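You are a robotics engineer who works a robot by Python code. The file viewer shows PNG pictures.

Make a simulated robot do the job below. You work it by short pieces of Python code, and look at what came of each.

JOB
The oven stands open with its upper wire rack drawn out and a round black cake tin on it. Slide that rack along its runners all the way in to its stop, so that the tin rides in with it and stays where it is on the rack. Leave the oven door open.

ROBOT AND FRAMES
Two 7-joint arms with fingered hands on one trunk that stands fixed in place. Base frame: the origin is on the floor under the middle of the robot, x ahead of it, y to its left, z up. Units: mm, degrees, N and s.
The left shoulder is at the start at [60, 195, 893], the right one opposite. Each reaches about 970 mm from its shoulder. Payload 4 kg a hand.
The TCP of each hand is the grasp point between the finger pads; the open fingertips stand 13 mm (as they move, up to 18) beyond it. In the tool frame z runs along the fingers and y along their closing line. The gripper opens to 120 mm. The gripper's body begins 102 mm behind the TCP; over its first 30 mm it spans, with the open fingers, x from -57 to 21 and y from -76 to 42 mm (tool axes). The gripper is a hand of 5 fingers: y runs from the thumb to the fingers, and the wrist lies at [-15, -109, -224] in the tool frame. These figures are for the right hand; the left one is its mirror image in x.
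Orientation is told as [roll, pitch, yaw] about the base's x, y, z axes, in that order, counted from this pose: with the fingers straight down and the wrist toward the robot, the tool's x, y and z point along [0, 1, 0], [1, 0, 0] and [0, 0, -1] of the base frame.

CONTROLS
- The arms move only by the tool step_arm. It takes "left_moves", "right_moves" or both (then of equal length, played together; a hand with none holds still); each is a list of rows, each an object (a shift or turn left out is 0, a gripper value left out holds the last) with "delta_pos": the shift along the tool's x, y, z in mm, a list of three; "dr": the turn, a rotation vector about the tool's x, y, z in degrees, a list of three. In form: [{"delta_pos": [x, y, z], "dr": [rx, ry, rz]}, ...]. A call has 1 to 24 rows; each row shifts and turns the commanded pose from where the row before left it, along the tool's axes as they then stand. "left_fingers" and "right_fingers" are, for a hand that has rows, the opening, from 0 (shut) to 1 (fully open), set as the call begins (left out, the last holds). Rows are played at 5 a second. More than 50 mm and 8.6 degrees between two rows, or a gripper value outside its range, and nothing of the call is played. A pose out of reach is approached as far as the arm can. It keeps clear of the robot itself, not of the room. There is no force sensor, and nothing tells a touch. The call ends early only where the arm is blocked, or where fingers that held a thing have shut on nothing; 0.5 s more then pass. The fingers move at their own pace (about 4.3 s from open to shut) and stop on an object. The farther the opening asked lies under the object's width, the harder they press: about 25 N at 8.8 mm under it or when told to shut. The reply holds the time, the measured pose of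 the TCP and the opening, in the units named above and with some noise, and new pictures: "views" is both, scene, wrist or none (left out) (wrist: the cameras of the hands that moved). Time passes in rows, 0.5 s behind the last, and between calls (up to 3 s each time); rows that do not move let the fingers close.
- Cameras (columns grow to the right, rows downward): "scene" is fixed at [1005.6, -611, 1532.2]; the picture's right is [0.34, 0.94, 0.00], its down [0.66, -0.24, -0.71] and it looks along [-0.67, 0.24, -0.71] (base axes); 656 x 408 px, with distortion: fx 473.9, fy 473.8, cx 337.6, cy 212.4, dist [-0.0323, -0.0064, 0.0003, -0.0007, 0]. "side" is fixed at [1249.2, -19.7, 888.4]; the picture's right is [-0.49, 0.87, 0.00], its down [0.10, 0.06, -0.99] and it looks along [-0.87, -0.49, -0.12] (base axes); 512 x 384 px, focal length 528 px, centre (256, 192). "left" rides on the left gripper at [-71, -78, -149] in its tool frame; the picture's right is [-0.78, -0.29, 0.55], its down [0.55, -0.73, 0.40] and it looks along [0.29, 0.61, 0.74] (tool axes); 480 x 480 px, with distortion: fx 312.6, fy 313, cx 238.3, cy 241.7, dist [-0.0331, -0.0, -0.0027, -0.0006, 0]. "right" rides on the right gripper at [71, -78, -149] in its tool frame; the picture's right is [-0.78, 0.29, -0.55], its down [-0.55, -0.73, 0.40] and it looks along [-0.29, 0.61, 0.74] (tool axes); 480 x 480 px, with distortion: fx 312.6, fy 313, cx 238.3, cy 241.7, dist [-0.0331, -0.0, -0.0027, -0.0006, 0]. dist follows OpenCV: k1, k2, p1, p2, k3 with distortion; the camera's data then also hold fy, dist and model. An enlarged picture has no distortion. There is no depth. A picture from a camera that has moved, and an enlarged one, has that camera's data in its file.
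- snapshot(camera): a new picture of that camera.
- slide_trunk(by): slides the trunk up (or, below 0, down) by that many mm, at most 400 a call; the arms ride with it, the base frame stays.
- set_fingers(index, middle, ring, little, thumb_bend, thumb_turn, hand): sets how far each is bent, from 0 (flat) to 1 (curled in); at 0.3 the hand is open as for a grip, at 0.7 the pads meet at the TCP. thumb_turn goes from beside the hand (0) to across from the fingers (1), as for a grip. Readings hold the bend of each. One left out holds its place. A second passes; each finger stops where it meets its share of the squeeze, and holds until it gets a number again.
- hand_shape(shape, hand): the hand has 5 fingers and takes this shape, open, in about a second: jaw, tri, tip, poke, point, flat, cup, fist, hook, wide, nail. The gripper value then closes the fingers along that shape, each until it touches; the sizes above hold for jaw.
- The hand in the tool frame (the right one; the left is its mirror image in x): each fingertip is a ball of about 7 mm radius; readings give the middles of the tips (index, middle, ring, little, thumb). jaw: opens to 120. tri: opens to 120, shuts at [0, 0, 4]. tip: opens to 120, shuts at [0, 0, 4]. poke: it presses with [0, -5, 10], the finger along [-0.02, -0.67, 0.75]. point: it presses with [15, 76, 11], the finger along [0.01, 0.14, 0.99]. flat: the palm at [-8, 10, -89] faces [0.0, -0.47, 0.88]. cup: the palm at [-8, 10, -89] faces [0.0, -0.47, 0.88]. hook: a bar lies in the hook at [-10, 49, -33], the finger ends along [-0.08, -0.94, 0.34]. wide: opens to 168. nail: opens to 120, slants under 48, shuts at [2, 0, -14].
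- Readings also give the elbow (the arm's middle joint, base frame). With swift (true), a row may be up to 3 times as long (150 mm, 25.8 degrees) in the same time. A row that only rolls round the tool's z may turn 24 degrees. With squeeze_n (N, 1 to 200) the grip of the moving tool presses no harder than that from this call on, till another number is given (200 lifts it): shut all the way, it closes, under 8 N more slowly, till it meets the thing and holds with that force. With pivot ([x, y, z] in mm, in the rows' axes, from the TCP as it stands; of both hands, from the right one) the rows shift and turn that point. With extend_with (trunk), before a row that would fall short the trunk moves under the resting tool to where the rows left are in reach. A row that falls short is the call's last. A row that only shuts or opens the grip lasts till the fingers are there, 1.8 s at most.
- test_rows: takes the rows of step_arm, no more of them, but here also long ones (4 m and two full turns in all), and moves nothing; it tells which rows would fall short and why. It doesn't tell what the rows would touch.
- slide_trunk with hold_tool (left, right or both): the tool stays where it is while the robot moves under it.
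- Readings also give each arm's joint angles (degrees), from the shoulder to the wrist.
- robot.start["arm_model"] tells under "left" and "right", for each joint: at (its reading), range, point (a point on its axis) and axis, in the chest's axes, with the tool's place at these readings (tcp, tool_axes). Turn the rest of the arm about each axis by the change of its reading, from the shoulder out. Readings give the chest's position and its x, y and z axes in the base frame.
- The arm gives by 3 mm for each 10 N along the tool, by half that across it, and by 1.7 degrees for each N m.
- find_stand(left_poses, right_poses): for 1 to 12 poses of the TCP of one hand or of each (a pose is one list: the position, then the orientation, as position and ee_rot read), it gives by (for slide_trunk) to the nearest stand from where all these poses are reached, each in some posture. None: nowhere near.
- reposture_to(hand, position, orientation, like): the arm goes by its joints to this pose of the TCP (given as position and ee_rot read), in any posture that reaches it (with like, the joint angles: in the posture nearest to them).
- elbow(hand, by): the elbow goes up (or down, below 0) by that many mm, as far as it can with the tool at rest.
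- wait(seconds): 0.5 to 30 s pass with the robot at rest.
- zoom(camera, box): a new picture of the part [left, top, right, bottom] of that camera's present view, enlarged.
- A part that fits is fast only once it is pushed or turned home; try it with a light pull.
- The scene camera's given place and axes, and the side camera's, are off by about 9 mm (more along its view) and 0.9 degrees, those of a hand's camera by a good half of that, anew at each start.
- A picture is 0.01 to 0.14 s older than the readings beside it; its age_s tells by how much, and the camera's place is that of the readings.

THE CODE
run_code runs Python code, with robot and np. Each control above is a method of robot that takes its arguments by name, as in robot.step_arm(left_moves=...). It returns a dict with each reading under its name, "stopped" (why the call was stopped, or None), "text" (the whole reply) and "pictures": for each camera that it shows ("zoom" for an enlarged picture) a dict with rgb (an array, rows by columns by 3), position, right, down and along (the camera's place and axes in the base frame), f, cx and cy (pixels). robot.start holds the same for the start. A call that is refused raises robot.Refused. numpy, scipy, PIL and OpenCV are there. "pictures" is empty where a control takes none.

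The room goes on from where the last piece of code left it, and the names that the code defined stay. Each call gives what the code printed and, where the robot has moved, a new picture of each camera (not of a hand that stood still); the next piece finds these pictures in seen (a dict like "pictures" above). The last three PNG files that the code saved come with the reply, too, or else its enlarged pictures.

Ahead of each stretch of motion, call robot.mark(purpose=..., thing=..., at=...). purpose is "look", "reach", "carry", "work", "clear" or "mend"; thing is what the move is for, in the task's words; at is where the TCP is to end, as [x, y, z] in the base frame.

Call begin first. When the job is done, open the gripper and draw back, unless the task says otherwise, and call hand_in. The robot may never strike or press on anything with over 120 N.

Request:
begin()

```text
The code runs in /workdir/runs/start0.
time: 0.0
left_position: [676.4, -4.3, 827.3]
left_ee_rot: [-0.1, 0.0, -0.1]
left_finger_gap: 119.7
left_shape: jaw
left_bend: [0.3, 0.3, 0.3, 0.3, 0.3, 0.97]
left_fingertips: [[-6.9, 67.5, 6.1], [10.4, 67.0, 5.6], [27.7, 67.8, -0.4], [42.9, 68.3, -18.0], [-0.2, -66.6, 2.5]]
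left_joint angles: [-64.1, 56.3, -56.5, 84.7, 18.7, 30.7, 13.7]
left_elbow: [221.1, 9.4, 1148.6]
right_position: [69.4, -617.8, 817.0]
right_ee_rot: [0.1, 0.1, 0.0]
right_finger_gap: 119.9
right_shape: jaw
right_bend: [0.3, 0.3, 0.3, 0.3, 0.3, 0.97]
right_fingertips: [[6.5, 66.9, 5.2], [-11.5, 67.4, 4.8], [-27.7, 67.6, 0.0], [-43.7, 70.0, -18.3], [0.5, -67.9, 2.2]]
right_joint angles: [87.4, -2.8, -10.2, 102.1, 41.3, 71.7, -114.8]
right_elbow: [55.9, -335.7, 1218.3]
trunk travel left (down, up): [-315.0, 275.0]
chest position: [0.8, -1.0, 892.7]
chest axes: [[1.0, 0.0, -0.0009], [0.0, 1.0, 0.0017], [0.0009, -0.0017, 1.0]]
at 0 s; pictures: scene, right, left, side
```

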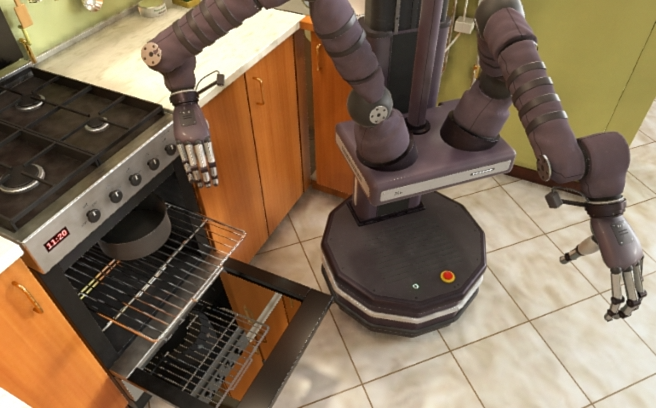

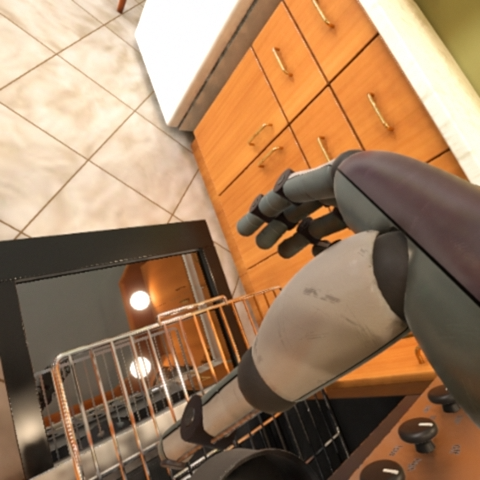

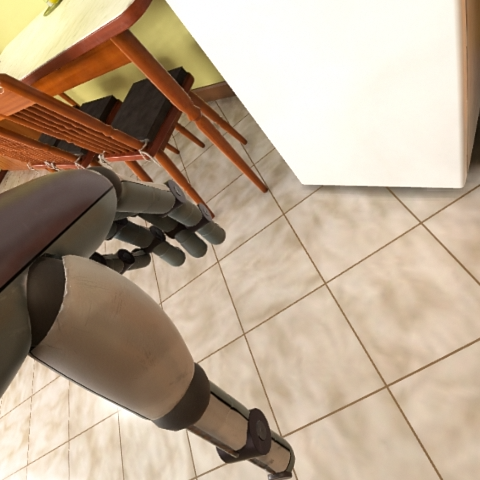

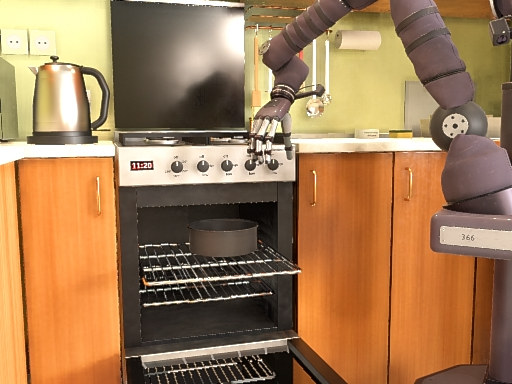

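```python
from PIL import Image
import json
S=robot.start
print(S.keys())
for k,p in S['pictures'].items():
    print(k,{a:(b if a!='rgb' else b.shape) for a,b in p.items()})
print(S['arm_model'])
z1=robot.zoom(camera='scene',box=[40,170,300,400])
z2=robot.zoom(camera='side',box=[110,190,330,355])
z3=robot.zoom(camera='right',box=[20,240,340,480])
for z in (z1,z2,z3):
    print({a:(b if a!='rgb' else b.shape) for a,b in z['pictures']['zoom'].items()})
```

```text
dict_keys(['stopped', 'text', 'time', 'left_position', 'left_ee_rot', 'left_finger_gap', 'left_shape', 'left_bend', 'left_fingertips', 'left_joint angles', 'left_elbow', 'right_position', 'right_ee_rot', 'right_finger_gap', 'right_shape', 'right_bend', 'right_fingertips', 'right_joint angles', 'right_elbow', 'trunk travel left (down, up)', 'chest position', 'chest axes', 'pictures', 'arm_model'])
scene {'position': array([1005.6, -611. , 1532.2]), 'right': array([0.3415, 0.9399, 0.    ]), 'down': array([ 0.6636, -0.2411, -0.7081]), 'along': array([-0.6656,  0.2418, -0.7061]), 'f': 473.9, 'cx': 337.6, 'cy': 212.4, 'fy': 473.8, 'dist': array([-0.0323, -0.0064,  0.0003, -0.0007,  0.    ]), 'model': 'radial', 'age_s': 0.093, 'rgb': (408, 656, 3)}
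right {'position': array([  -9.8, -547.8,  966.4]), 'right': array([ 0.2915, -0.7856,  0.5458]), 'down': array([-0.7355, -0.5489, -0.3972]), 'along': array([ 0.6115, -0.2857, -0.7378]), 'f': 312.6, 'cx': 238.3, 'cy': 241.7, 'fy': 313.0, 'dist': array([-0.0331, -0.    , -0.0027, -0.0006,  0.    ]), 'model': 'radial', 'age_s': 0.045, 'rgb': (480, 480, 3)}
left {'position': array([598. , -75.8, 977.7]), 'right': array([-0.2911, -0.7835, -0.549 ]), 'down': array([-0.7346,  0.5506, -0.3964]), 'along': array([ 0.6129,  0.2879, -0.7359]), 'f': 312.6, 'cx': 238.3, 'cy': 241.7, 'fy': 313.0, 'dist': array([-0.0331, -0.    , -0.0027, -0.0006,  0.    ]), 'model': 'radial', 'age_s': 0.039, 'rgb': (480, 480, 3)}
side {'position': array([1249.2,  -19.7,  888.4]), 'right': array([-0.4885,  0.8725,  0.    ]), 'down': array([ 0.1007,  0.0564, -0.9933]), 'along': array([-0.8667, -0.4853, -0.1154]), 'f': 527.5, 'cx': 256.0, 'cy': 192.0, 'age_s': 0.056, 'rgb': (384, 512, 3)}
{'left': {'at': [-64.07, 56.29, -56.45, 84.69, 18.69, 30.66, 13.67], 'range': [[-129.0, 129.0], [-84.0, 118.0], [-147.0, 147.0], [2.0, 147.0], [-164.0, 164.0], [-115.0, 115.0], [-172.0, 172.0]], 'point': [[59.3, 138.9, -156.0], [59.2, 196.2, 0.0], [97.6, 142.2, 82.3], [220.4, 13.3, 257.1], [334.4, -19.4, 244.1], [566.5, 14.3, 160.1], [608.7, 14.1, 104.2]], 'axis': [[-0.0008, 0.3445, 0.9388], [0.8994, 0.4106, -0.1499], [-0.3631, 0.511, -0.7791], [0.2943, 0.8563, 0.4245], [-0.9139, 0.1221, 0.3872], [0.1891, 0.9719, 0.1398], [-0.6029, 0.0025, 0.7978]], 'slides': [False, False, False, False, False, False, False], 'tcp': [675.4, -1.4, -63.4], 'tool_axes': [[0.0005, 1.0, -0.0027], [1.0, -0.0005, 0.0013], [0.0013, -0.0028, -1.0]]}, 'right': {'at': [87.41, -2.77, -10.25, 102.14, 41.26, 71.75, -114.77], 'range': [[-129.0, 129.0],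 [-84.0, 118.0], [-147.0, 147.0], [2.0, 147.0], [-164.0, 164.0], [-115.0, 115.0], [-172.0, 172.0]], 'point': [[59.3, -136.4, -155.5], [59.2, -193.1, 0.7], [58.9, -224.3, 101.6], [53.1, -332.9, 326.2], [37.3, -449.0, 303.9], [-40.8, -629.5, 151.1], [1.3, -629.7, 95.2]], 'axis': [[0.0008, 0.3413, -0.94], [0.999, 0.0425, 0.0163], [-0.003, -0.2955, 0.9554], [0.9911, -0.1279, -0.0364], [-0.1294, -0.8635, -0.4875], [0.7247, -0.4179, 0.5479], [0.6023, -0.0022, -0.7983]], 'slides': [False, False, False, False, False, False, False], 'tcp': [67.9, -615.1, -72.6], 'tool_axes': [[0.0004, 1.0, -0.0025], [1.0, -0.0004, 0.0006], [0.0006, -0.0025, -1.0]]}}
{'position': array([1005.6, -611. , 1532.2]), 'right': array([0.3415, 0.9399, 0.    ]), 'down': array([ 0.6636, -0.2411, -0.7081]), 'along': array([-0.6656,  0.2418, -0.7061]), 'f': 832.3, 'cx': 612.3, 'cy': 75.6, 'age_s': 0.093, 'rgb': (412, 656, 3)}
{'position': array([1249.2,  -19.7,  888.4]), 'right': array([-0.4885,  0.8725,  0.    ]), 'down': array([ 0.1007,  0.0564, -0.9933]), 'along': array([-0.8667, -0.4853, -0.1154]), 'f': 1227.7, 'cx': 339.8, 'cy': 4.7, 'age_s': 0.056, 'rgb': (384, 512, 3)}
{'position': array([  -9.8, -547.8,  966.4]), 'right': array([ 0.2915, -0.7856,  0.5458]), 'down': array([-0.7355, -0.5489, -0.3972]), 'along': array([ 0.6115, -0.2857, -0.7378]), 'f': 451.2, 'cx': 328.5, 'cy': 111.5, 'age_s': 0.045, 'rgb': (480, 480, 3)}
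at 0 s; pictures: 002_zoom.png, 003_zoom.png, 004_zoom.png
```

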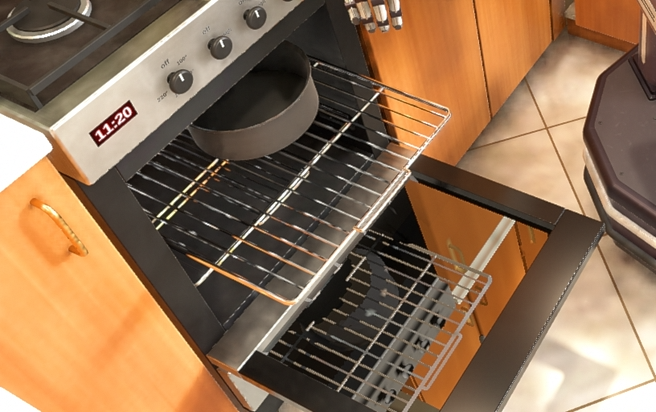

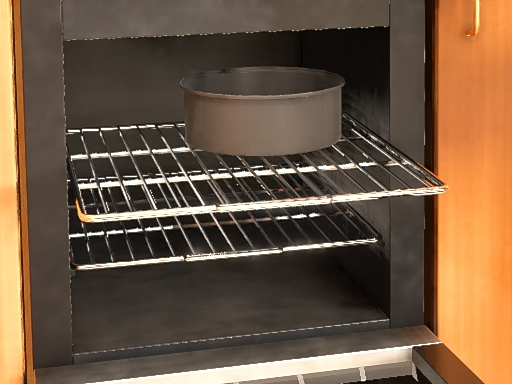

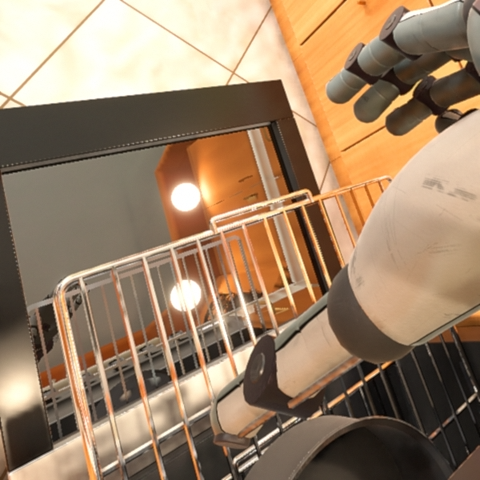

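```python
za=robot.zoom(camera='scene',box=[130,215,270,355])['pictures']['zoom']
zb=robot.zoom(camera='side',box=[130,230,230,305])['pictures']['zoom']
zc=robot.zoom(camera='side',box=[215,225,315,300])['pictures']['zoom']
for z in (za,zb,zc): print(z['f'],z['cx'],z['cy'],z['rgb'].shape)
```

```text
1379.9 731.1 -7.6 (412, 656, 3)
2700.9 645.1 -194.6 (384, 512, 3)
2700.9 209.9 -169.0 (384, 512, 3)
at 0 s; pictures: 005_zoom.png, 006_zoom.png, 007_zoom.png
```

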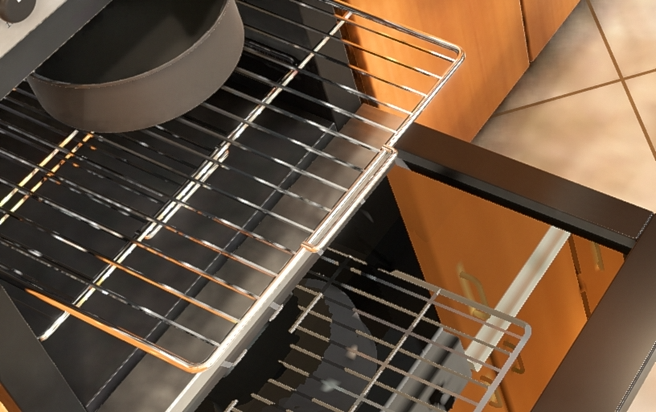

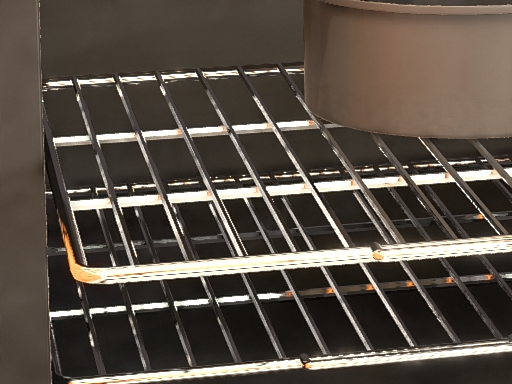

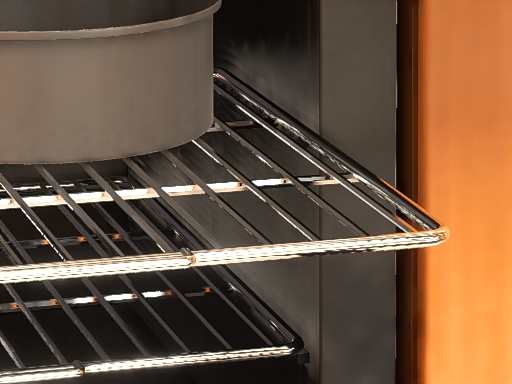

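```python
import cv2
def ray(p,u,v):
    if 'dist' in p:
        K=np.array([[p['f'],0,p['cx']],[0,p.get('fy',p['f']),p['cy']],[0,0,1]])
        x,y=cv2.undistortPoints(np.array([[[u,v]]],float),K,np.array(p['dist']))[0,0]
    else:
        x,y=(u-p['cx'])/p['f'],(v-p['cy'])/p['f']
    d=x*np.array(p['right'])+y*np.array(p['down'])+np.array(p['along'])
    return np.array(p['position'],float),d/np.linalg.norm(d)
def tri(*obs):
    A=np.zeros((3,3));b=np.zeros(3);rs=[ray(*o) for o in obs]
    for o,d in rs:
        M=np.eye(3)-np.outer(d,d);A+=M;b+=M@o
    X=np.linalg.solve(A,b)
    return X.round(1),[round(float(np.linalg.norm(np.cross(X-o,d))),1) for o,d in rs]
def proj(p,X):
    d=np.array(X,float)-p['position']
    x,y,z=d@p['right'],d@p['down'],d@p['along']
    x/=z;y/=z
    if 'dist' in p:
        k1,k2,p1,p2,k3=p['dist'];r2=x*x+y*y
        s=1+k1*r2+k2*r2*r2+k3*r2**3
        x,y=x*s+2*p1*x*y+p2*(r2+2*x*x),y*s+p1*(r2+2*y*y)+2*p2*x*y
    return np.array([p['f']*x+p['cx'],p.get('fy',p['f'])*y+p['cy']])
def onz(p,u,v,z):
    o,d=ray(p,u,v);return (o+d*(z-o[2])/d[2]).round(1)
Z1,Z2,Z3=[z['pictures']['zoom'] for z in (z1,z2,z3)]
for n,obs in dict(A=[(za,203,369),(zb,78,277),(Z3,390,178)],B=[(za,463,52),(zc,446,235),(Z3,60,285)],
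   HA=[(za,308,247),(zb,377,250),(Z3,312,202)],HB=[(za,386,149),(zc,187,255),(Z3,216,233)]).items():
    print(n,tri(*obs),tri(*obs[:2]),tri(obs[0],obs[2]),tri(*obs[1:]))
zd=robot.zoom(camera='right',box=[140,265,260,385])['pictures']['zoom']
ze=robot.zoom(camera='side',box=[100,120,340,384])['pictures']['zoom']
zf=robot.zoom(camera='scene',box=[0,80,240,300])['pictures']['zoom']
```

```text
A (array([ 321. , -827.7,  530.7]), [12.0, 8.2, 6.8]) (array([ 333.2, -818.3,  538.7]), [7.7, 7.7]) (array([ 316.9, -823.4,  531.9]), [8.4, 8.4]) (array([ 321. , -837.1,  528.3]), [1.7, 1.7])
B (array([  48.6, -553.3,  532.9]), [8.8, 4.1, 5.8]) (array([  62.1, -548.1,  540.3]), [3.6, 3.6]) (array([  46.7, -551.4,  528.5]), [6.9, 6.9]) (array([  45.6, -558.5,  533.2]), [0.3, 0.3])
HA (array([ 228.3, -730.6,  532.6]), [11.2, 4.8, 7.9]) (array([ 242.1, -721.5,  540.8]), [4.5, 4.5]) (array([ 226.5, -728.7,  531.3]), [9.3, 9.3]) (array([ 225.3, -738.2,  532.1]), [0.1, 0.1])
HB (array([ 144. , -646.8,  533.2]), [9.9, 4.2, 6.8]) (array([ 157.5, -639.6,  541. ]), [3.8, 3.8]) (array([ 142.5, -645.2,  530.7]), [8.1, 8.1]) (array([ 140.8, -652.9,  533.2]), [0.2, 0.2])
at 0 s; pictures: 008_zoom.png, 009_zoom.png, 010_zoom.png
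```

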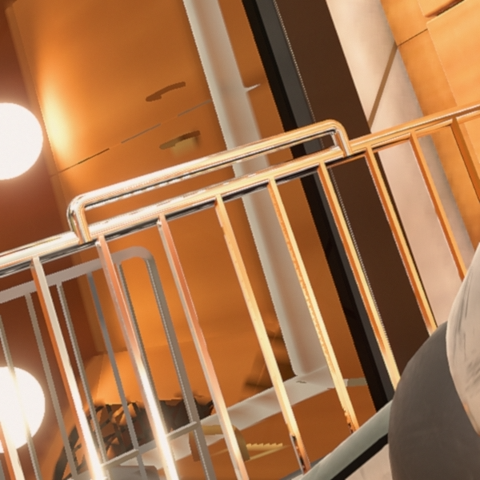

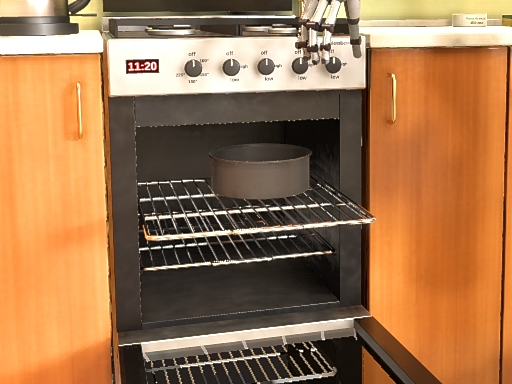

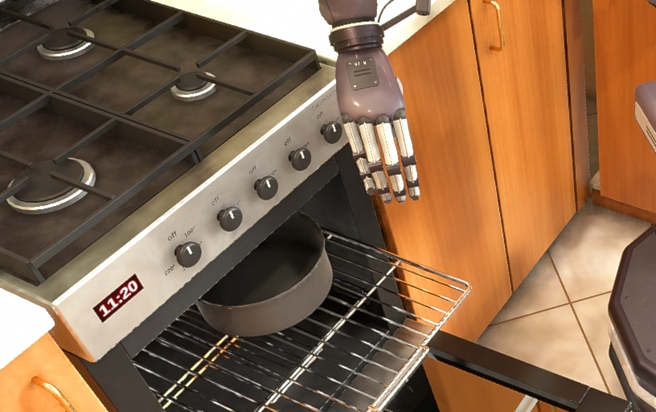

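```python
zg=robot.zoom(camera='scene',box=[30,235,190,400])['pictures']['zoom']
zh=robot.zoom(camera='side',box=[110,270,310,384])['pictures']['zoom']
zi=robot.zoom(camera='side',box=[110,100,310,250])['pictures']['zoom']
```

```text
at 0 s; pictures: 011_zoom.png, 012_zoom.png, 013_zoom.png
```

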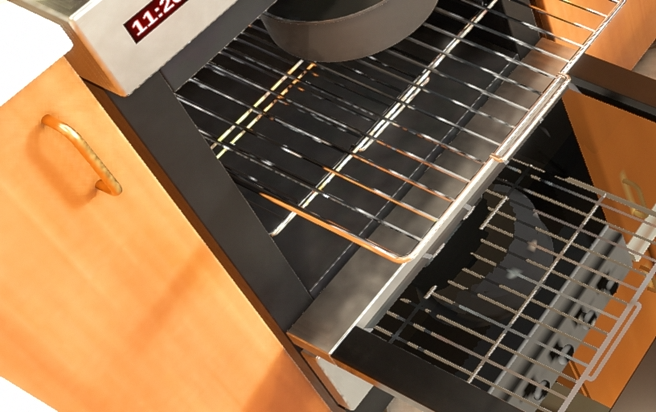

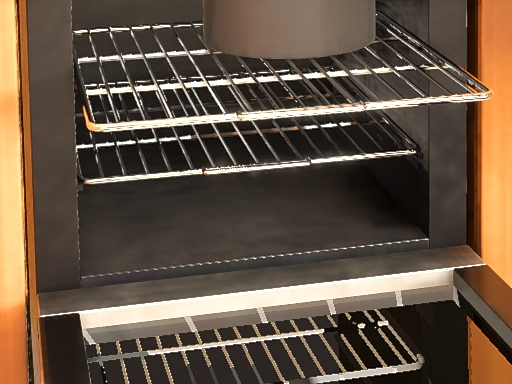

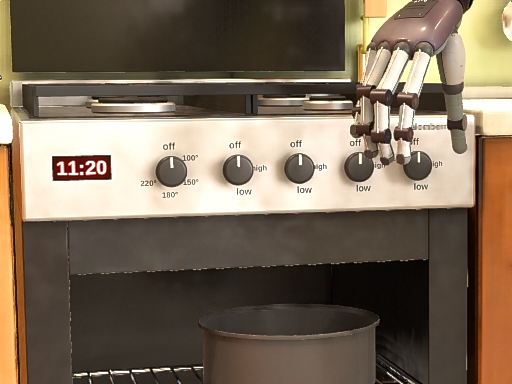

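```python
from scipy.spatial.transform import Rotation as Rot
R0=np.array([[0,1,0],[1,0,0],[0,0,-1]],float).T
def Rof(e): return Rot.from_euler('xyz',e,degrees=True).as_matrix()@R0
def eof(R): return Rot.from_matrix(R@R0.T).as_euler('xyz',degrees=True)
def tips(s,h='right'):
    return np.array(s[h+'_position'])+np.array(s[h+'_fingertips'])@Rof(s[h+'_ee_rot']).T
zj=robot.zoom(camera='scene',box=[140,120,250,200])['pictures']['zoom']
zk=robot.zoom(camera='side',box=[225,105,320,180])['pictures']['zoom']
zl=robot.zoom(camera='scene',box=[530,235,656,335])['pictures']['zoom']
def draw(p,pts,name,col=(0,255,0)):
    im=np.ascontiguousarray(p['rgb']).copy()
    for X in pts:
        u,v=proj(p,X)
        if abs(u)<5000 and abs(v)<5000: cv2.circle(im,(int(round(u)),int(round(v))),3,col,1)
    Image.fromarray(im).save(name)
draw(zj,tips(S),'a.png');draw(zk,tips(S),'b.png');draw(zl,tips(S,'left'),'c.png')
print([proj(zj,X).round() for X in tips(S)]);print([proj(zk,X).round() for X in tips(S)]);print([proj(zl,X).round() for X in tips(S,'left')])
```

```text
[array([398., 327.]), array([358., 336.]), array([319., 336.]), array([273., 317.]), array([340., 151.])]
[array([230., 297.]), array([196., 295.]), array([166., 284.]), array([134., 245.]), array([344., 276.])]
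[array([385., 338.]), array([417., 325.]), array([456., 307.]), array([503., 275.]), array([196., 101.])]
at 0 s; pictures: a.png, b.png, c.png
```

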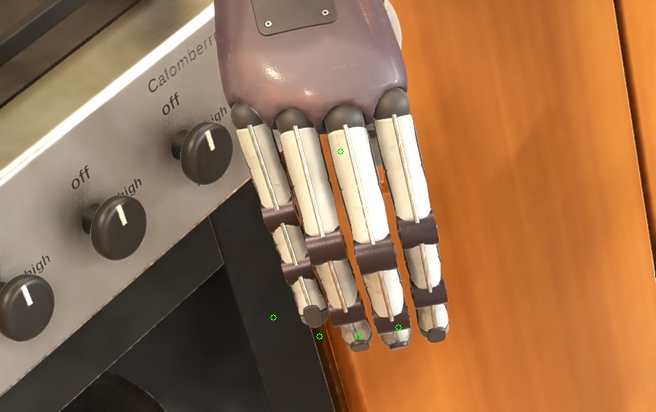

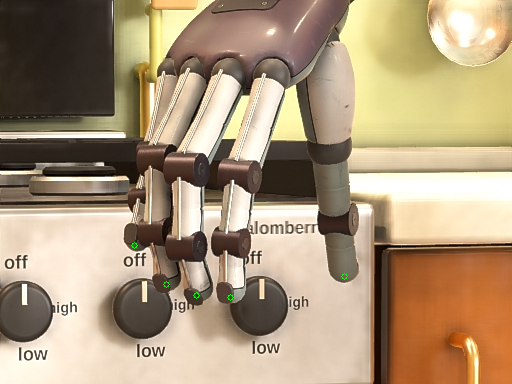

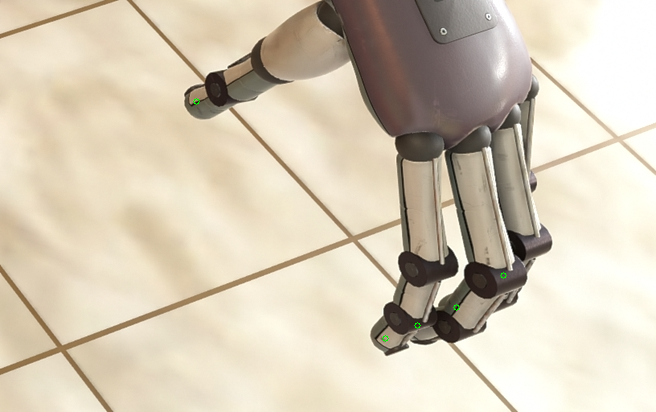

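```python
from scipy.optimize import least_squares
for z in (Z1,za,zf,zg,zj,zl): z['cam']='scene'
for z in (Z2,zb,zc,ze,zh,zi,zk): z['cam']='side'
for z in (Z3,zd): z['cam']='right'
tr=tips(S);tl=tips(S,'left')
known=[(zj,434,328,tr[0]),(zj,396,335,tr[1]),(zj,357,337,tr[2]),(zj,312,315,tr[3]),
 (zk,230,292,tr[0]),(zk,198,291,tr[1]),(zk,166,281,tr[2]),(zk,135,240,tr[3]),(zk,343,270,tr[4]),(zl,386,336,tl[0]),(zl,199,102,tl[4])]
F=dict(A=[(za,203,369),(zb,78,277),(Z3,390,178)],B=[(za,463,52),(zc,446,235),(Z3,60,285)],
 HA=[(za,304,245),(zb,375,246),(zd,348,152)],HB=[(za,384,148),(zc,185,252),(zd,85,238)],
 k1=[(zi,172,171),(zf,190,254)],k2=[(zi,238,169),(zf,232,219)],k3=[(zi,300,167),(zj,25,308)],k4=[(zi,360,166),(zj,119,228)],k5=[(zi,419,165),(zj,208,153)],
 c1=[(zi,52,155),(zf,92,309)],c2=[(zi,111,154),(zf,134,274)],c3=[(zi,111,179),(zf,144,290)],c4=[(zi,53,181),(zf,102,324)],
 oTL=[(zi,71,275),(zg,174,93)],oBL=[(zh,81,277),(zg,311,297)],oTR=[(zi,429,260),(zj,222,266)],
 pBL=[(zi,23,220),(zg,127,96)],
 lA=[(zh,82,181),(zg,274,233)],lHA=[(zb,307,365),(za,147,238)],lHB=[(zc,82,371),(za,227,153)])
cams=['scene','side','right'];names=list(F)
def adj(p,c):
    q=dict(p);R=Rot.from_rotvec(np.radians(c[3:])).as_matrix()
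    q['position']=p['position']+c[:3]
    for k in('right','down','along'): q[k]=R@p[k]
    return q
def res(x):
    C={c:x[6*i:6*i+6] for i,c in enumerate(cams)};P=x[18:].reshape(-1,3);r=[]
    def add(p,u,v,X,s):
        q=adj(p,C[p['cam']]);d=(X-q['position'])@q['along']
        r.extend((proj(q,X)-[u,v])*d/p['f']/s)
    for p,u,v,X in known: add(p,u,v,X,1.5)
    for n,X in zip(names,P):
        for p,u,v in F[n]: add(p,u,v,X,1.5)
    for c in cams:
        k=0.55 if c=='right' else 1
        r.extend(C[c][:3]/(6*k));r.extend(C[c][3:]/(0.55*k))
    D=dict(zip(names,P))
    r.extend([(D['A'][2]-D['B'][2]),(D['k1'][2]-D['k5'][2]),(D['oTL'][2]-D['oTR'][2])]);r.extend((D['oTL']-D['oBL'])[:2])
    return np.array(r)
x0=np.r_[np.zeros(18),np.concatenate([tri(*F[n])[0] for n in names])]
sol=least_squares(res,x0);x=sol.x
C={c:x[6*i:6*i+6] for i,c in enumerate(cams)};D=dict(zip(names,x[18:].reshape(-1,3)))
print({c:C[c].round(2) for c in C},np.sqrt(np.mean(sol.fun**2)))
O=(D['HA']+D['HB'])/2
V=D['A']-D['B'];V[2]=0;V/=np.linalg.norm(V);U=np.array([V[1],-V[0],0]);print(O,U,V,np.degrees(np.arctan2(U[1],U[0])))
def ov(X): d=np.array(X)-O;return np.array([d@U,d@V,X[2]]).round(1)
for n in names: print(n,D[n].round(1),ov(D[n]))
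```

```text
{'scene': array([10.67, -6.4 , 11.68, -0.16,  0.08,  0.44]), 'side': array([-2.46,  0.73,  1.87, -0.  , -0.22,  0.09]), 'right': array([ 0.21, -0.79,  0.9 , -0.09, -0.06,  0.24])} 0.5379252673836764
[ 185.6082588  -696.40238441  532.67381108] [-0.70528739 -0.70892151  0.        ] [ 0.70892151 -0.70528739  0.        ] -134.85276632551302
A [ 322.6 -834.8  529.7] [  1.5 194.8 529.7]
B [  46.2 -559.8  530.1] [   1.5 -195.1  530.1]
HA [ 228.3 -738.7  532.8] [-2.000e-01  6.010e+01  5.328e+02]
HB [ 142.9 -654.1  532.5] [ 2.000e-01 -6.010e+01  5.325e+02]
k1 [ 128.8 -887.1  791.2] [175.3  94.3 791.2]
k2 [  80.9 -837.3  791.7] [173.8  25.1 791.7]
k3 [  33.1 -791.4  792. ] [174.9 -41.1 792. ]
k4 [ -14.2 -744.9  791.7] [ 175.3 -107.5  791.7]
k5 [ -61.9 -697.8  791.3] [ 175.5 -174.4  791.3]
c1 [ 203.6 -983.6  808.4] [190.9 215.3 808.4]
c2 [ 160.9 -942.   808.3] [191.5 155.7 808.3]
c3 [ 163.3 -940.7  782.6] [188.9 156.5 782.6]
c4 [ 202.7 -984.1  781.7] [191.9 215.  781.7]
oTL [ 170.5 -993.6  679.8] [221.4 198.9 679.8]
oBL [ 170.9 -993.5  296.9] [221.  199.1 296.9]
oTR [-114.1 -712.3  679.6] [ 222.7 -201.3  679.6]
pBL [  222.6 -1006.    742.8] [193.4 244.6 742.8]
lA [  151.1 -1000.3   401. ] [239.8 189.9 401. ]
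lHA [  64.  -901.7  400.2] [231.3  58.5 400.2]
lHB [ -20.1 -816.3  400.8] [230.  -61.3 400.8]
at 0 s; pictures: none, as the robot has not moved
```

```python
def cal(p,c=None): return adj(p,C[c or p['cam']])
def vo(u,v,z): X=O+u*U+v*V; return np.array([X[0],X[1],z])
for uv in [(90,200),(210,163),(320,127),(110,228),(215,193),(320,158)]:
    print(uv,ov(onz(cal(zd),*uv,530)))
Rr=Rof(S['right_ee_rot']);Pr=np.array(S['right_position'])
for n,a,b in [('iMCP',(395,103),(272,72)),('iPIP',(418,232),(238,175)),('iDIP',(430,297),(232,243)),('mMCP',(346,120),(229,72)),('mPIP',(377,256),(186,168)),('mDIP',(392,323),(186,246))]:
    X,e=tri((cal(zj),*a),(cal(zk),*b));print(n,((X-Pr)@Rr).round(1),e)
# tin rim fit
rimside=[(180,83),(345,80),(262,67),(262,97),(210,94),(320,92)]
rimscene=[(35,75),(90,85),(150,71),(200,39),(225,8)]
def circ(q,n=360):
    t=np.linspace(0,2*np.pi,n);return [vo(q[0]+q[3]*np.cos(a),q[1]+q[3]*np.sin(a),q[2]) for a in t]
def rr(q):
    r=[]
    for p,pts in ((cal(Z2),rimside),(cal(za),rimscene)):
        c=np.array([proj(p,X) for X in circ(q,720)])
        r+= [np.min(np.linalg.norm(c-np.array(w),axis=1)) for w in pts]
    return r
tin0=least_squares(rr,[200,-40,610,95],diff_step=1e-3);print('tin',tin0.x,np.round(tin0.fun,1))
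draw(cal(Z1),circ(tin0.x,40),'a.png');draw(cal(Z2),circ(tin0.x,40),'b.png');draw(cal(Z3),circ(tin0.x,40),'c.png')
yaw=np.degrees(np.arctan2(U[1],U[0]))
E=[0,-28,yaw];print(Rof(E).round(2))
print(robot.find_stand(right_poses=[list(vo(u,0,480))+E for u in (-70,80,240)])['text'])
```

```text
(90, 200) [-13.  -53.6 530. ]
(210, 163) [-13.1  -1.9 530. ]
(320, 127) [-14.1  52.8 530. ]
(110, 228) [ -1.  -49.3 530. ]
(215, 193) [ -1.3  -3.9 530. ]
(320, 158) [ -1.7  47.7 530. ]
iMCP [ 13.2  36.7 -97.2] [0.8, 0.8]
iPIP [  9.9  66.1 -49.2] [0.1, 0.1]
iDIP [  8.8  72.  -17.5] [0.9, 0.9]
mMCP [ -8.1  40.8 -97.1] [0.2, 0.2]
mPIP [ -9.5  80.8 -52.6] [0.0, 0.0]
mDIP [ -9.9  82.3 -16.2] [1.0, 1.0]
tin [287.95095085 -53.26240039 607.01502267 104.26308283] [1.5 0.1 0.3 0.3 0.3 0.2 1.4 0.1 0.4 0.7 0.7]
[[ 0.71 -0.62 -0.33]
 [-0.71 -0.63 -0.33]
 [ 0.    0.47 -0.88]]
by: -100.0
at 0 s; pictures: scene, side, a.png, b.png, c.png
```

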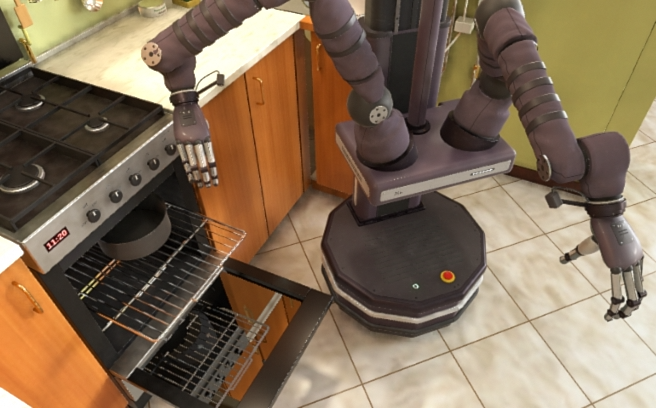

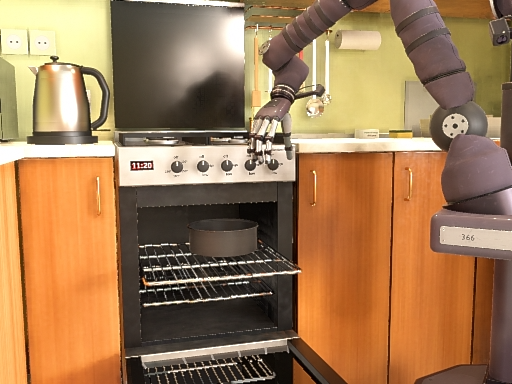

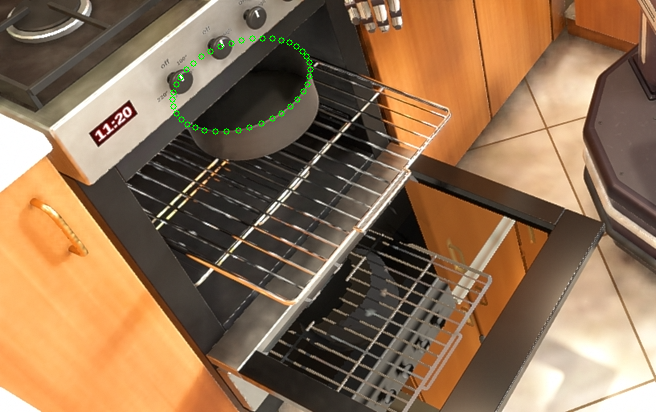

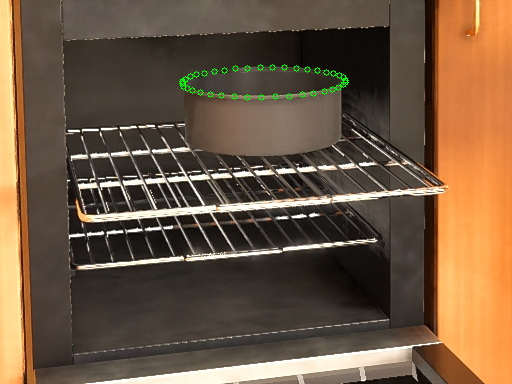

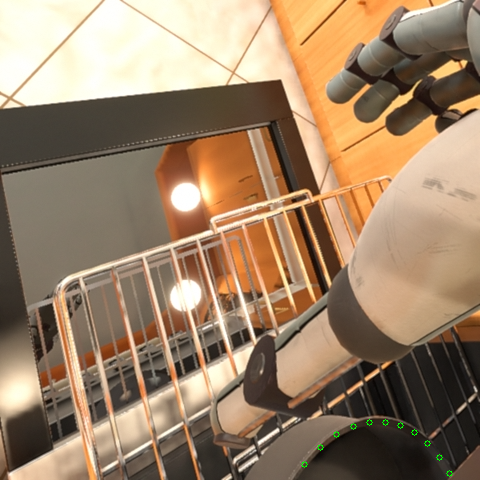

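```python
print('rear',ov(onz(cal(zb),160,76,530)),ov(onz(cal(zc),218,72,530)),'cross',ov(onz(cal(zb),160,134,527)),ov(onz(cal(zb),160,198,527)))
def rows_from(P,R,poses):
    out=[];P=np.array(P,float)
    for Pn,Rn in poses:
        out.append({'delta_pos':(R.T@(np.array(Pn)-P)).round(3).tolist(),'dr':Rot.from_matrix(R.T@Rn).as_rotvec(degrees=True).round(4).tolist()})
        P,R=np.array(Pn,float),Rn
    return out
for pit in (-10,-20,-28,-40):
    poses=[(vo(-30,-100,760),Rof([0,pit/3,yaw/3])),(vo(-70,-50,640),Rof([0,pit*2/3,yaw*2/3]))]+[(vo(u,0,480),Rof([0,pit,yaw])) for u in (-70,0,80,160,200,240)]
    t=robot.test_rows(right_moves=rows_from(Pr,Rr,poses));print(pit,t['text'])
```

```text
rear [413.5 118.7 530. ] [ 412.8 -195.2  530. ] cross [276.  132.5 527. ] [137.5 146.4 527. ]
-10 every row is in reach
right fingertips at the last pose, as now bent (base frame): [[-27.0, -918.0, 488.0], [-39.0, -906.0, 488.0], [-51.0, -894.0, 493.0], [-60.0, -882.0, 511.0], [62.0, -820.0, 468.0]]
-20 every row is in reach
right fingertips at the last pose, as now bent (base frame): [[-25.0, -917.0, 500.0], [-37.0, -905.0, 500.0], [-49.0, -892.0, 505.0], [-56.0, -878.0, 522.0], [60.0, -822.0, 457.0]]
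-28 every row is in reach
right fingertips at the last pose, as now bent (base frame): [[-23.0, -914.0, 509.0], [-35.0, -902.0, 509.0], [-46.0, -889.0, 513.0], [-52.0, -873.0, 530.0], [57.0, -825.0, 448.0]]
-40 every row is in reach
right fingertips at the last pose, as now bent (base frame): [[-18.0, -909.0, 521.0], [-30.0, -897.0, 521.0], [-41.0, -884.0, 525.0], [-44.0, -865.0, 540.0], [51.0, -831.0, 437.0]]
at 0 s; pictures: scene, side
```

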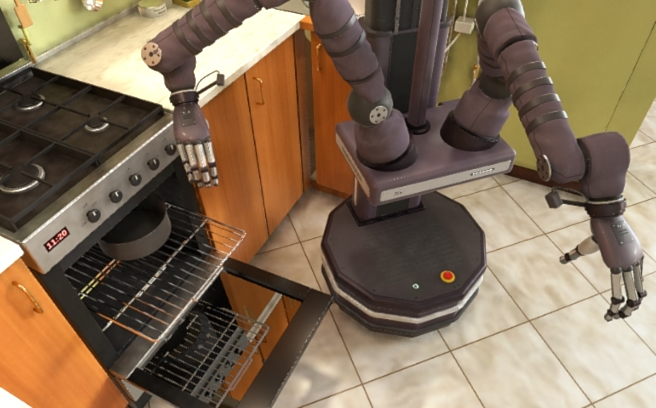

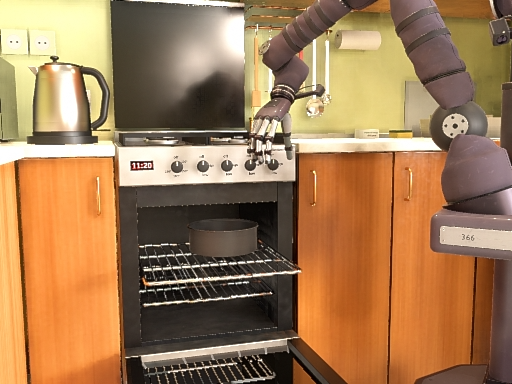

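```python
robot.mark(purpose='reach',thing='upper wire rack',at=vo(-30,0,465).round().tolist())
s=robot.hand_shape(shape='fist',hand='right');print(s['text'])
zj2=robot.zoom(camera='scene',box=[140,120,250,200])['pictures']['zoom']
zk2=robot.zoom(camera='side',box=[225,105,320,180])['pictures']['zoom']
```

```text
time: 1.6
left_position: [676.3, -4.5, 827.5]
left_ee_rot: [0.0, 0.1, -0.1]
left_finger_gap: 119.7
left_shape: jaw
left_bend: [0.3, 0.3, 0.3, 0.3, 0.3, 0.97]
left_fingertips: [[-6.9, 67.5, 6.1], [10.4, 67.0, 5.6], [27.7, 67.8, -0.4], [42.9, 68.3, -18.0], [-0.2, -66.6, 2.5]]
left_joint angles: [-64.1, 56.3, -56.5, 84.6, 18.6, 30.8, 13.7]
left_elbow: [221.1, 9.4, 1148.6]
right_position: [69.1, -618.0, 817.2]
right_ee_rot: [0.1, 0.1, 0.0]
right_finger_gap: 0.0
right_shape: fist
right_bend: [0.97, 0.98, 0.98, 0.97, 0.93, 0.67]
right_fingertips: [[4.4, -9.1, -65.5], [-9.0, -12.1, -65.7], [-23.9, -14.0, -69.3], [-36.6, -13.3, -74.3], [21.7, 34.8, -22.4]]
right_joint angles: [87.4, -2.8, -10.3, 102.1, 41.2, 71.8, -114.7]
right_elbow: [55.9, -335.7, 1218.3]
trunk travel left (down, up): [-315.0, 275.0]
chest position: [0.8, -1.0, 892.7]
chest axes: [[1.0, 0.0, -0.0009], [0.0, 1.0, 0.0017], [0.0009, -0.0017, 1.0]]
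at 2 s; pictures: scene, right, side, 025_zoom.png, 026_zoom.png
```

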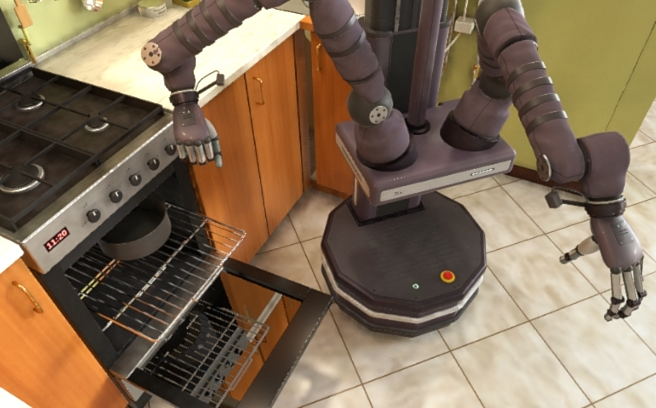

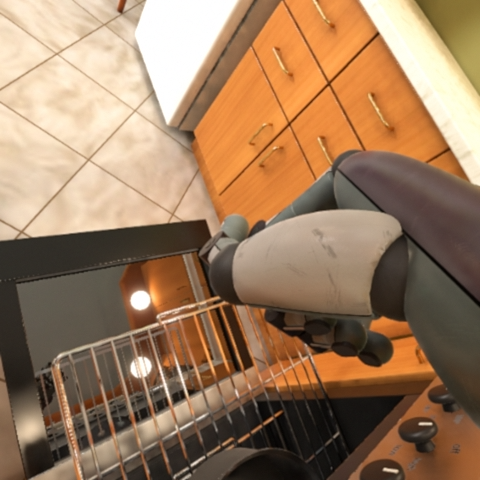

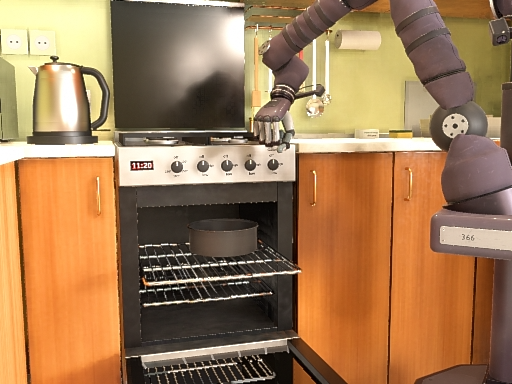

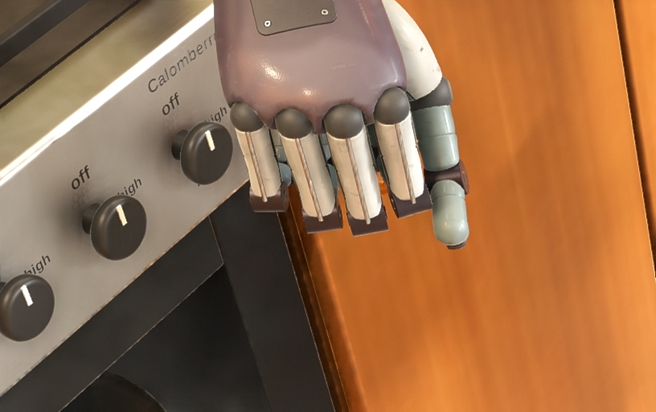

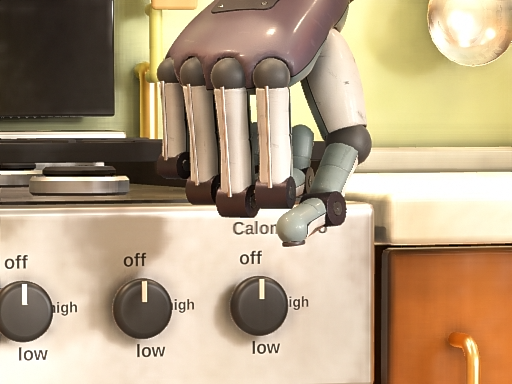

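```python
zj2['cam']='scene';zk2['cam']='side'
Rr=Rof(s['right_ee_rot']);Pr=np.array(s['right_position'])
J={}
for n,a,b in [('iMCP',(393,104),(272,73)),('iPIP',(410,201),(274,194)),('mMCP',(345,121),(229,73)),('mPIP',(367,218),(236,202)),('rMCP',(294,122),(194,72)),('rPIP',(321,216),(203,190))]:
    X,e=tri((cal(zj2),*a),(cal(zk2),*b));J[n]=(X-Pr)@Rr;print(n,J[n].round(1),e)
for f in 'imr':
    d=J[f+'PIP']-J[f+'MCP'];print(f,np.degrees(np.arctan2(d[1],d[2])))
pit=-9
Rp=Rof([0,pit,yaw])
cp=(J['mMCP']+J['mPIP'])/2+9.5*(Rp.T@U);print('contact point',cp)
def tcp_for(u,v=0,z=530): return vo(u,v,z)-Rp@cp
c0=ov(Pr+Rr@cp);print(c0)
N=22
def smooth(t):
    # trapezoid-like ease
    a=0.2;vm=1/(1-a)
    return vm*t*t/(2*a) if t<a else (1-vm*(1-t)**2/(2*a) if t>1-a else vm*(t-a/2))
ctrl=[ov(Pr),np.array([-40,-90,760.]),np.array([-125,8,520.]),ov(tcp_for(-50))]
poses=[]
for i in range(1,N+1):
    t=smooth(i/N)
    q=(1-t)**3*ctrl[0]+3*t*(1-t)**2*ctrl[1]+3*t*t*(1-t)*ctrl[2]+t**3*ctrl[3]
    poses.append((vo(*q),Rof([0,pit*t,yaw*t])))
rows=rows_from(Pr,Rr,poses)
for (P,R),r in zip(poses,rows): print(ov(P),ov(P+R@cp),ov(P+R@[22,42,-20]),ov(P+R@[-15,-109,-224]),round(np.linalg.norm(r['delta_pos']),1),round(np.linalg.norm(r['dr']),1))
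print(robot.test_rows(right_moves=rows_from(Pr,Rr,poses+[(tcp_for(100),Rp),(tcp_for(270),Rp)]))['text'])
```

```text
iMCP [ 12.8  36.2 -96.4] [0.5, 0.5]
iPIP [ 10.3  30.3 -39.3] [0.0, 0.0]
mMCP [ -8.3  40.7 -96.4] [0.0, 0.0]
mPIP [ -9.9  30.7 -35.3] [0.0, 0.0]
rMCP [-29.5  35.9 -97.3] [0.4, 0.4]
rPIP [-29.   29.1 -40.7] [0.2, 0.2]
i -5.8989976373882005
m -9.286677404517194
r -6.850409450951832
contact point [ -9.13512154  45.11822929 -64.34238651]
[  1.2 -99.3 881.4]
[  25.3 -137.   816.1] [ 6.000e-01 -9.820e+01  8.805e+02] [ -19.7 -122.   836.1] [ 112.  -205.1 1040. ] 1.9 0.9
[  21.4 -134.1  812.4] [ -1.4 -94.4 876.9] [ -22.8 -117.2  832.6] [ 105.3 -206.7 1036. ] 6.1 2.6
[  14.8 -129.1  805.4] [ -4.7 -88.  870.2] [ -27.9 -108.9  825.8] [  93.7 -208.7 1028.4] 10.8 4.4
[   5.5 -121.6  794. ] [ -9.3 -79.1 859.1] [-34.8 -97.2 814.7] [  76.3 -210.5 1016.2] 16.5 6.1
[  -6.  -111.8  777.5] [-14.9 -68.3 842.9] [-42.7 -82.5 798.5] [  53.3 -211.   998.7] 22.4 7.5
[ -17.7 -101.3  758.2] [-20.5 -57.6 824.1] [-50.  -67.6 779.6] [  28.4 -209.4  978.4] 24.8 7.7
[-29.1 -90.5 737. ] [-26.  -47.3 803.2] [-56.6 -52.9 758.7] [   2.4 -205.7  956.1] 26.5 7.7
[-40.1 -79.5 714.1] [-31.3 -37.7 780.6] [-62.4 -38.7 736.2] [ -24.2 -199.8  932.1] 27.7 7.7
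[-50.5 -68.4 689.9] [-36.3 -28.8 756.9] [-67.2 -25.3 712.4] [ -51.1 -191.7  906.9] 28.5 7.7
[-60.3 -57.5 665. ] [-41.  -20.7 732.3] [-71.1 -12.7 687.8] [ -77.8 -181.5  880.8] 28.9 7.7
[-69.1 -46.9 639.6] [-45.3 -13.5 707.3] [-74.   -1.2 662.8] [-103.7 -169.2  854.3] 28.9 7.7
[-76.9 -36.7 614.2] [-49.2  -7.3 682.2] [-75.7   9.1 637.7] [-128.5 -154.9  827.8] 28.5 7.7
[-83.5 -27.1 589.1] [-52.5  -2.2 657.5] [-76.4  17.9 613. ] [-151.6 -138.9  801.6] 27.6 7.7
[-88.8 -18.3 564.8] [-55.2   1.9 633.5] [-75.9  25.2 589.1] [-172.5 -121.4  776.1] 26.4 7.7
[-92.6 -10.4 541.7] [-57.1   4.7 610.7] [-74.1  30.8 566.3] [-190.8 -102.6  751.8] 24.7 7.7
[-94.6  -3.7 520.1] [-58.    6.3 589.5] [-71.1  34.6 545.1] [-205.9  -82.8  729. ] 22.7 7.7
[-94.9   1.8 500.5] [-57.8   6.6 570.2] [-66.6  36.5 525.8] [-217.4  -62.5  708.2] 20.4 7.7
[-93.2   5.8 483.5] [-56.4   5.5 553.6] [-60.9  36.5 509.2] [-224.8  -42.3  690. ] 17.5 7.5
[-90.3   8.  471.7] [-54.3   3.7 542. ] [-55.1  35.  497.7] [-227.8  -26.1  677.2] 12.3 6.1
[-87.4   8.8 464.4] [-52.1   1.8 534.9] [-50.3  33.1 490.6] [-228.1  -14.8  669.2] 7.9 4.4
[-85.3   9.1 460.6] [-5.060e+01  5.000e-01  5.312e+02] [-47.2  31.6 486.9] [-227.5   -8.1  664.9] 4.4 2.6
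[-84.5   9.1 459.4] [-50.  -0. 530.] [-46.1  31.1 485.7] [-227.2   -5.9  663.6] 1.4 0.9
every row is in reach
right fingertips at the last pose, as now bent (base frame): [[42.0, -859.0, 524.0], [35.0, -848.0, 524.0], [27.0, -835.0, 529.0], [18.0, -825.0, 532.0], [20.0, -907.0, 488.0]]
at 2 s; pictures: scene, side
```

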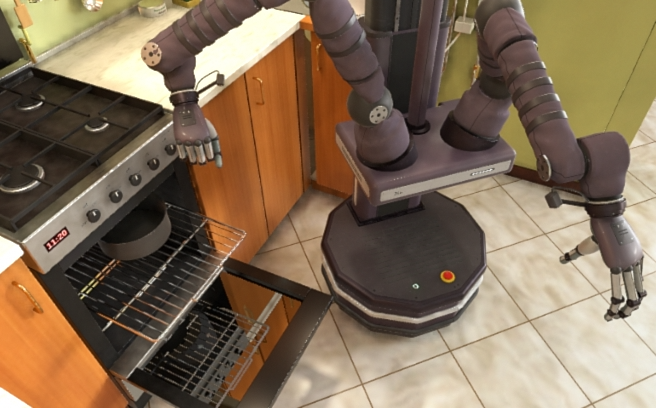

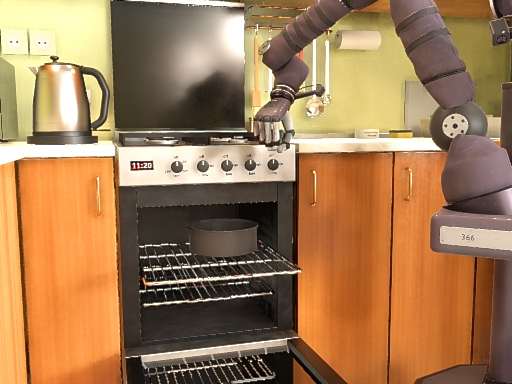

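```python
robot.mark(purpose='reach',thing='upper wire rack',at=poses[-1][0].round().tolist())
s=robot.step_arm(right_moves=rows);print(s['text'])
Pc,Rc=poses[-1]
def rep(s):
    R=Rof(s['right_ee_rot']);P=np.array(s['right_position'])
    print('stopped',s['stopped'],'contact',ov(P+R@cp),'cmd',ov(Pc+Rc@cp),'rot',s['right_ee_rot'],'elbow',ov(s['right_elbow']),'bend',s['right_bend'],'joints',s['right_joint angles'],'chest',s['chest position'])
rep(s)
y1=robot.zoom(camera='side',box=[130,190,350,355])['pictures']['zoom']
y2=robot.zoom(camera='scene',box=[120,210,300,350])['pictures']['zoom']
```

```text
time: 8.1
left_position: [676.5, -4.5, 827.4]
left_ee_rot: [0.0, 0.1, -0.1]
left_finger_gap: 119.7
left_shape: jaw
left_bend: [0.3, 0.3, 0.3, 0.3, 0.3, 0.97]
left_fingertips: [[-6.9, 67.5, 6.1], [10.4, 67.0, 5.6], [27.7, 67.8, -0.4], [42.9, 68.3, -18.0], [-0.2, -66.6, 2.5]]
left_joint angles: [-64.3, 56.3, -56.6, 84.8, 18.6, 30.7, 13.7]
left_elbow: [219.6, 10.1, 1150.3]
right_position: [251.6, -644.2, 460.7]
right_ee_rot: [0.0, -9.1, -134.9]
right_finger_gap: 0.0
right_shape: fist
right_bend: [1.0, 1.0, 1.0, 1.0, 0.98, 0.84]
right_fingertips: [[4.4, -7.4, -69.0], [-8.2, -11.5, -68.0], [-24.1, -12.7, -74.1], [-36.7, -12.3, -79.7], [22.9, 31.6, -21.9]]
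right_joint angles: [14.0, 66.7, -62.1, 101.3, 160.7, -18.7, -64.6]
right_elbow: [372.1, -342.3, 971.0]
right joints allow a turn about the tool's z of: [270.0, -210.0]
trunk travel left (down, up): [-315.0, 275.0]
chest position: [2.1, -2.5, 892.2]
chest axes: [[1.0, 0.0, -0.002], [0.0, 1.0, 0.0016], [0.002, -0.0016, 1.0]]
stopped None contact [-49.2   0.8 531.4] cmd [-50.  -0. 530.] rot [0.0, -9.1, -134.9] elbow [-382.6 -117.5  971. ] bend [1.0, 1.0, 1.0, 1.0, 0.98, 0.84] joints [14.0, 66.7, -62.1, 101.3, 160.7, -18.7, -64.6] chest [2.1, -2.5, 892.2]
at 8 s; pictures: scene, right, side, 031_zoom.png, 032_zoom.png
```

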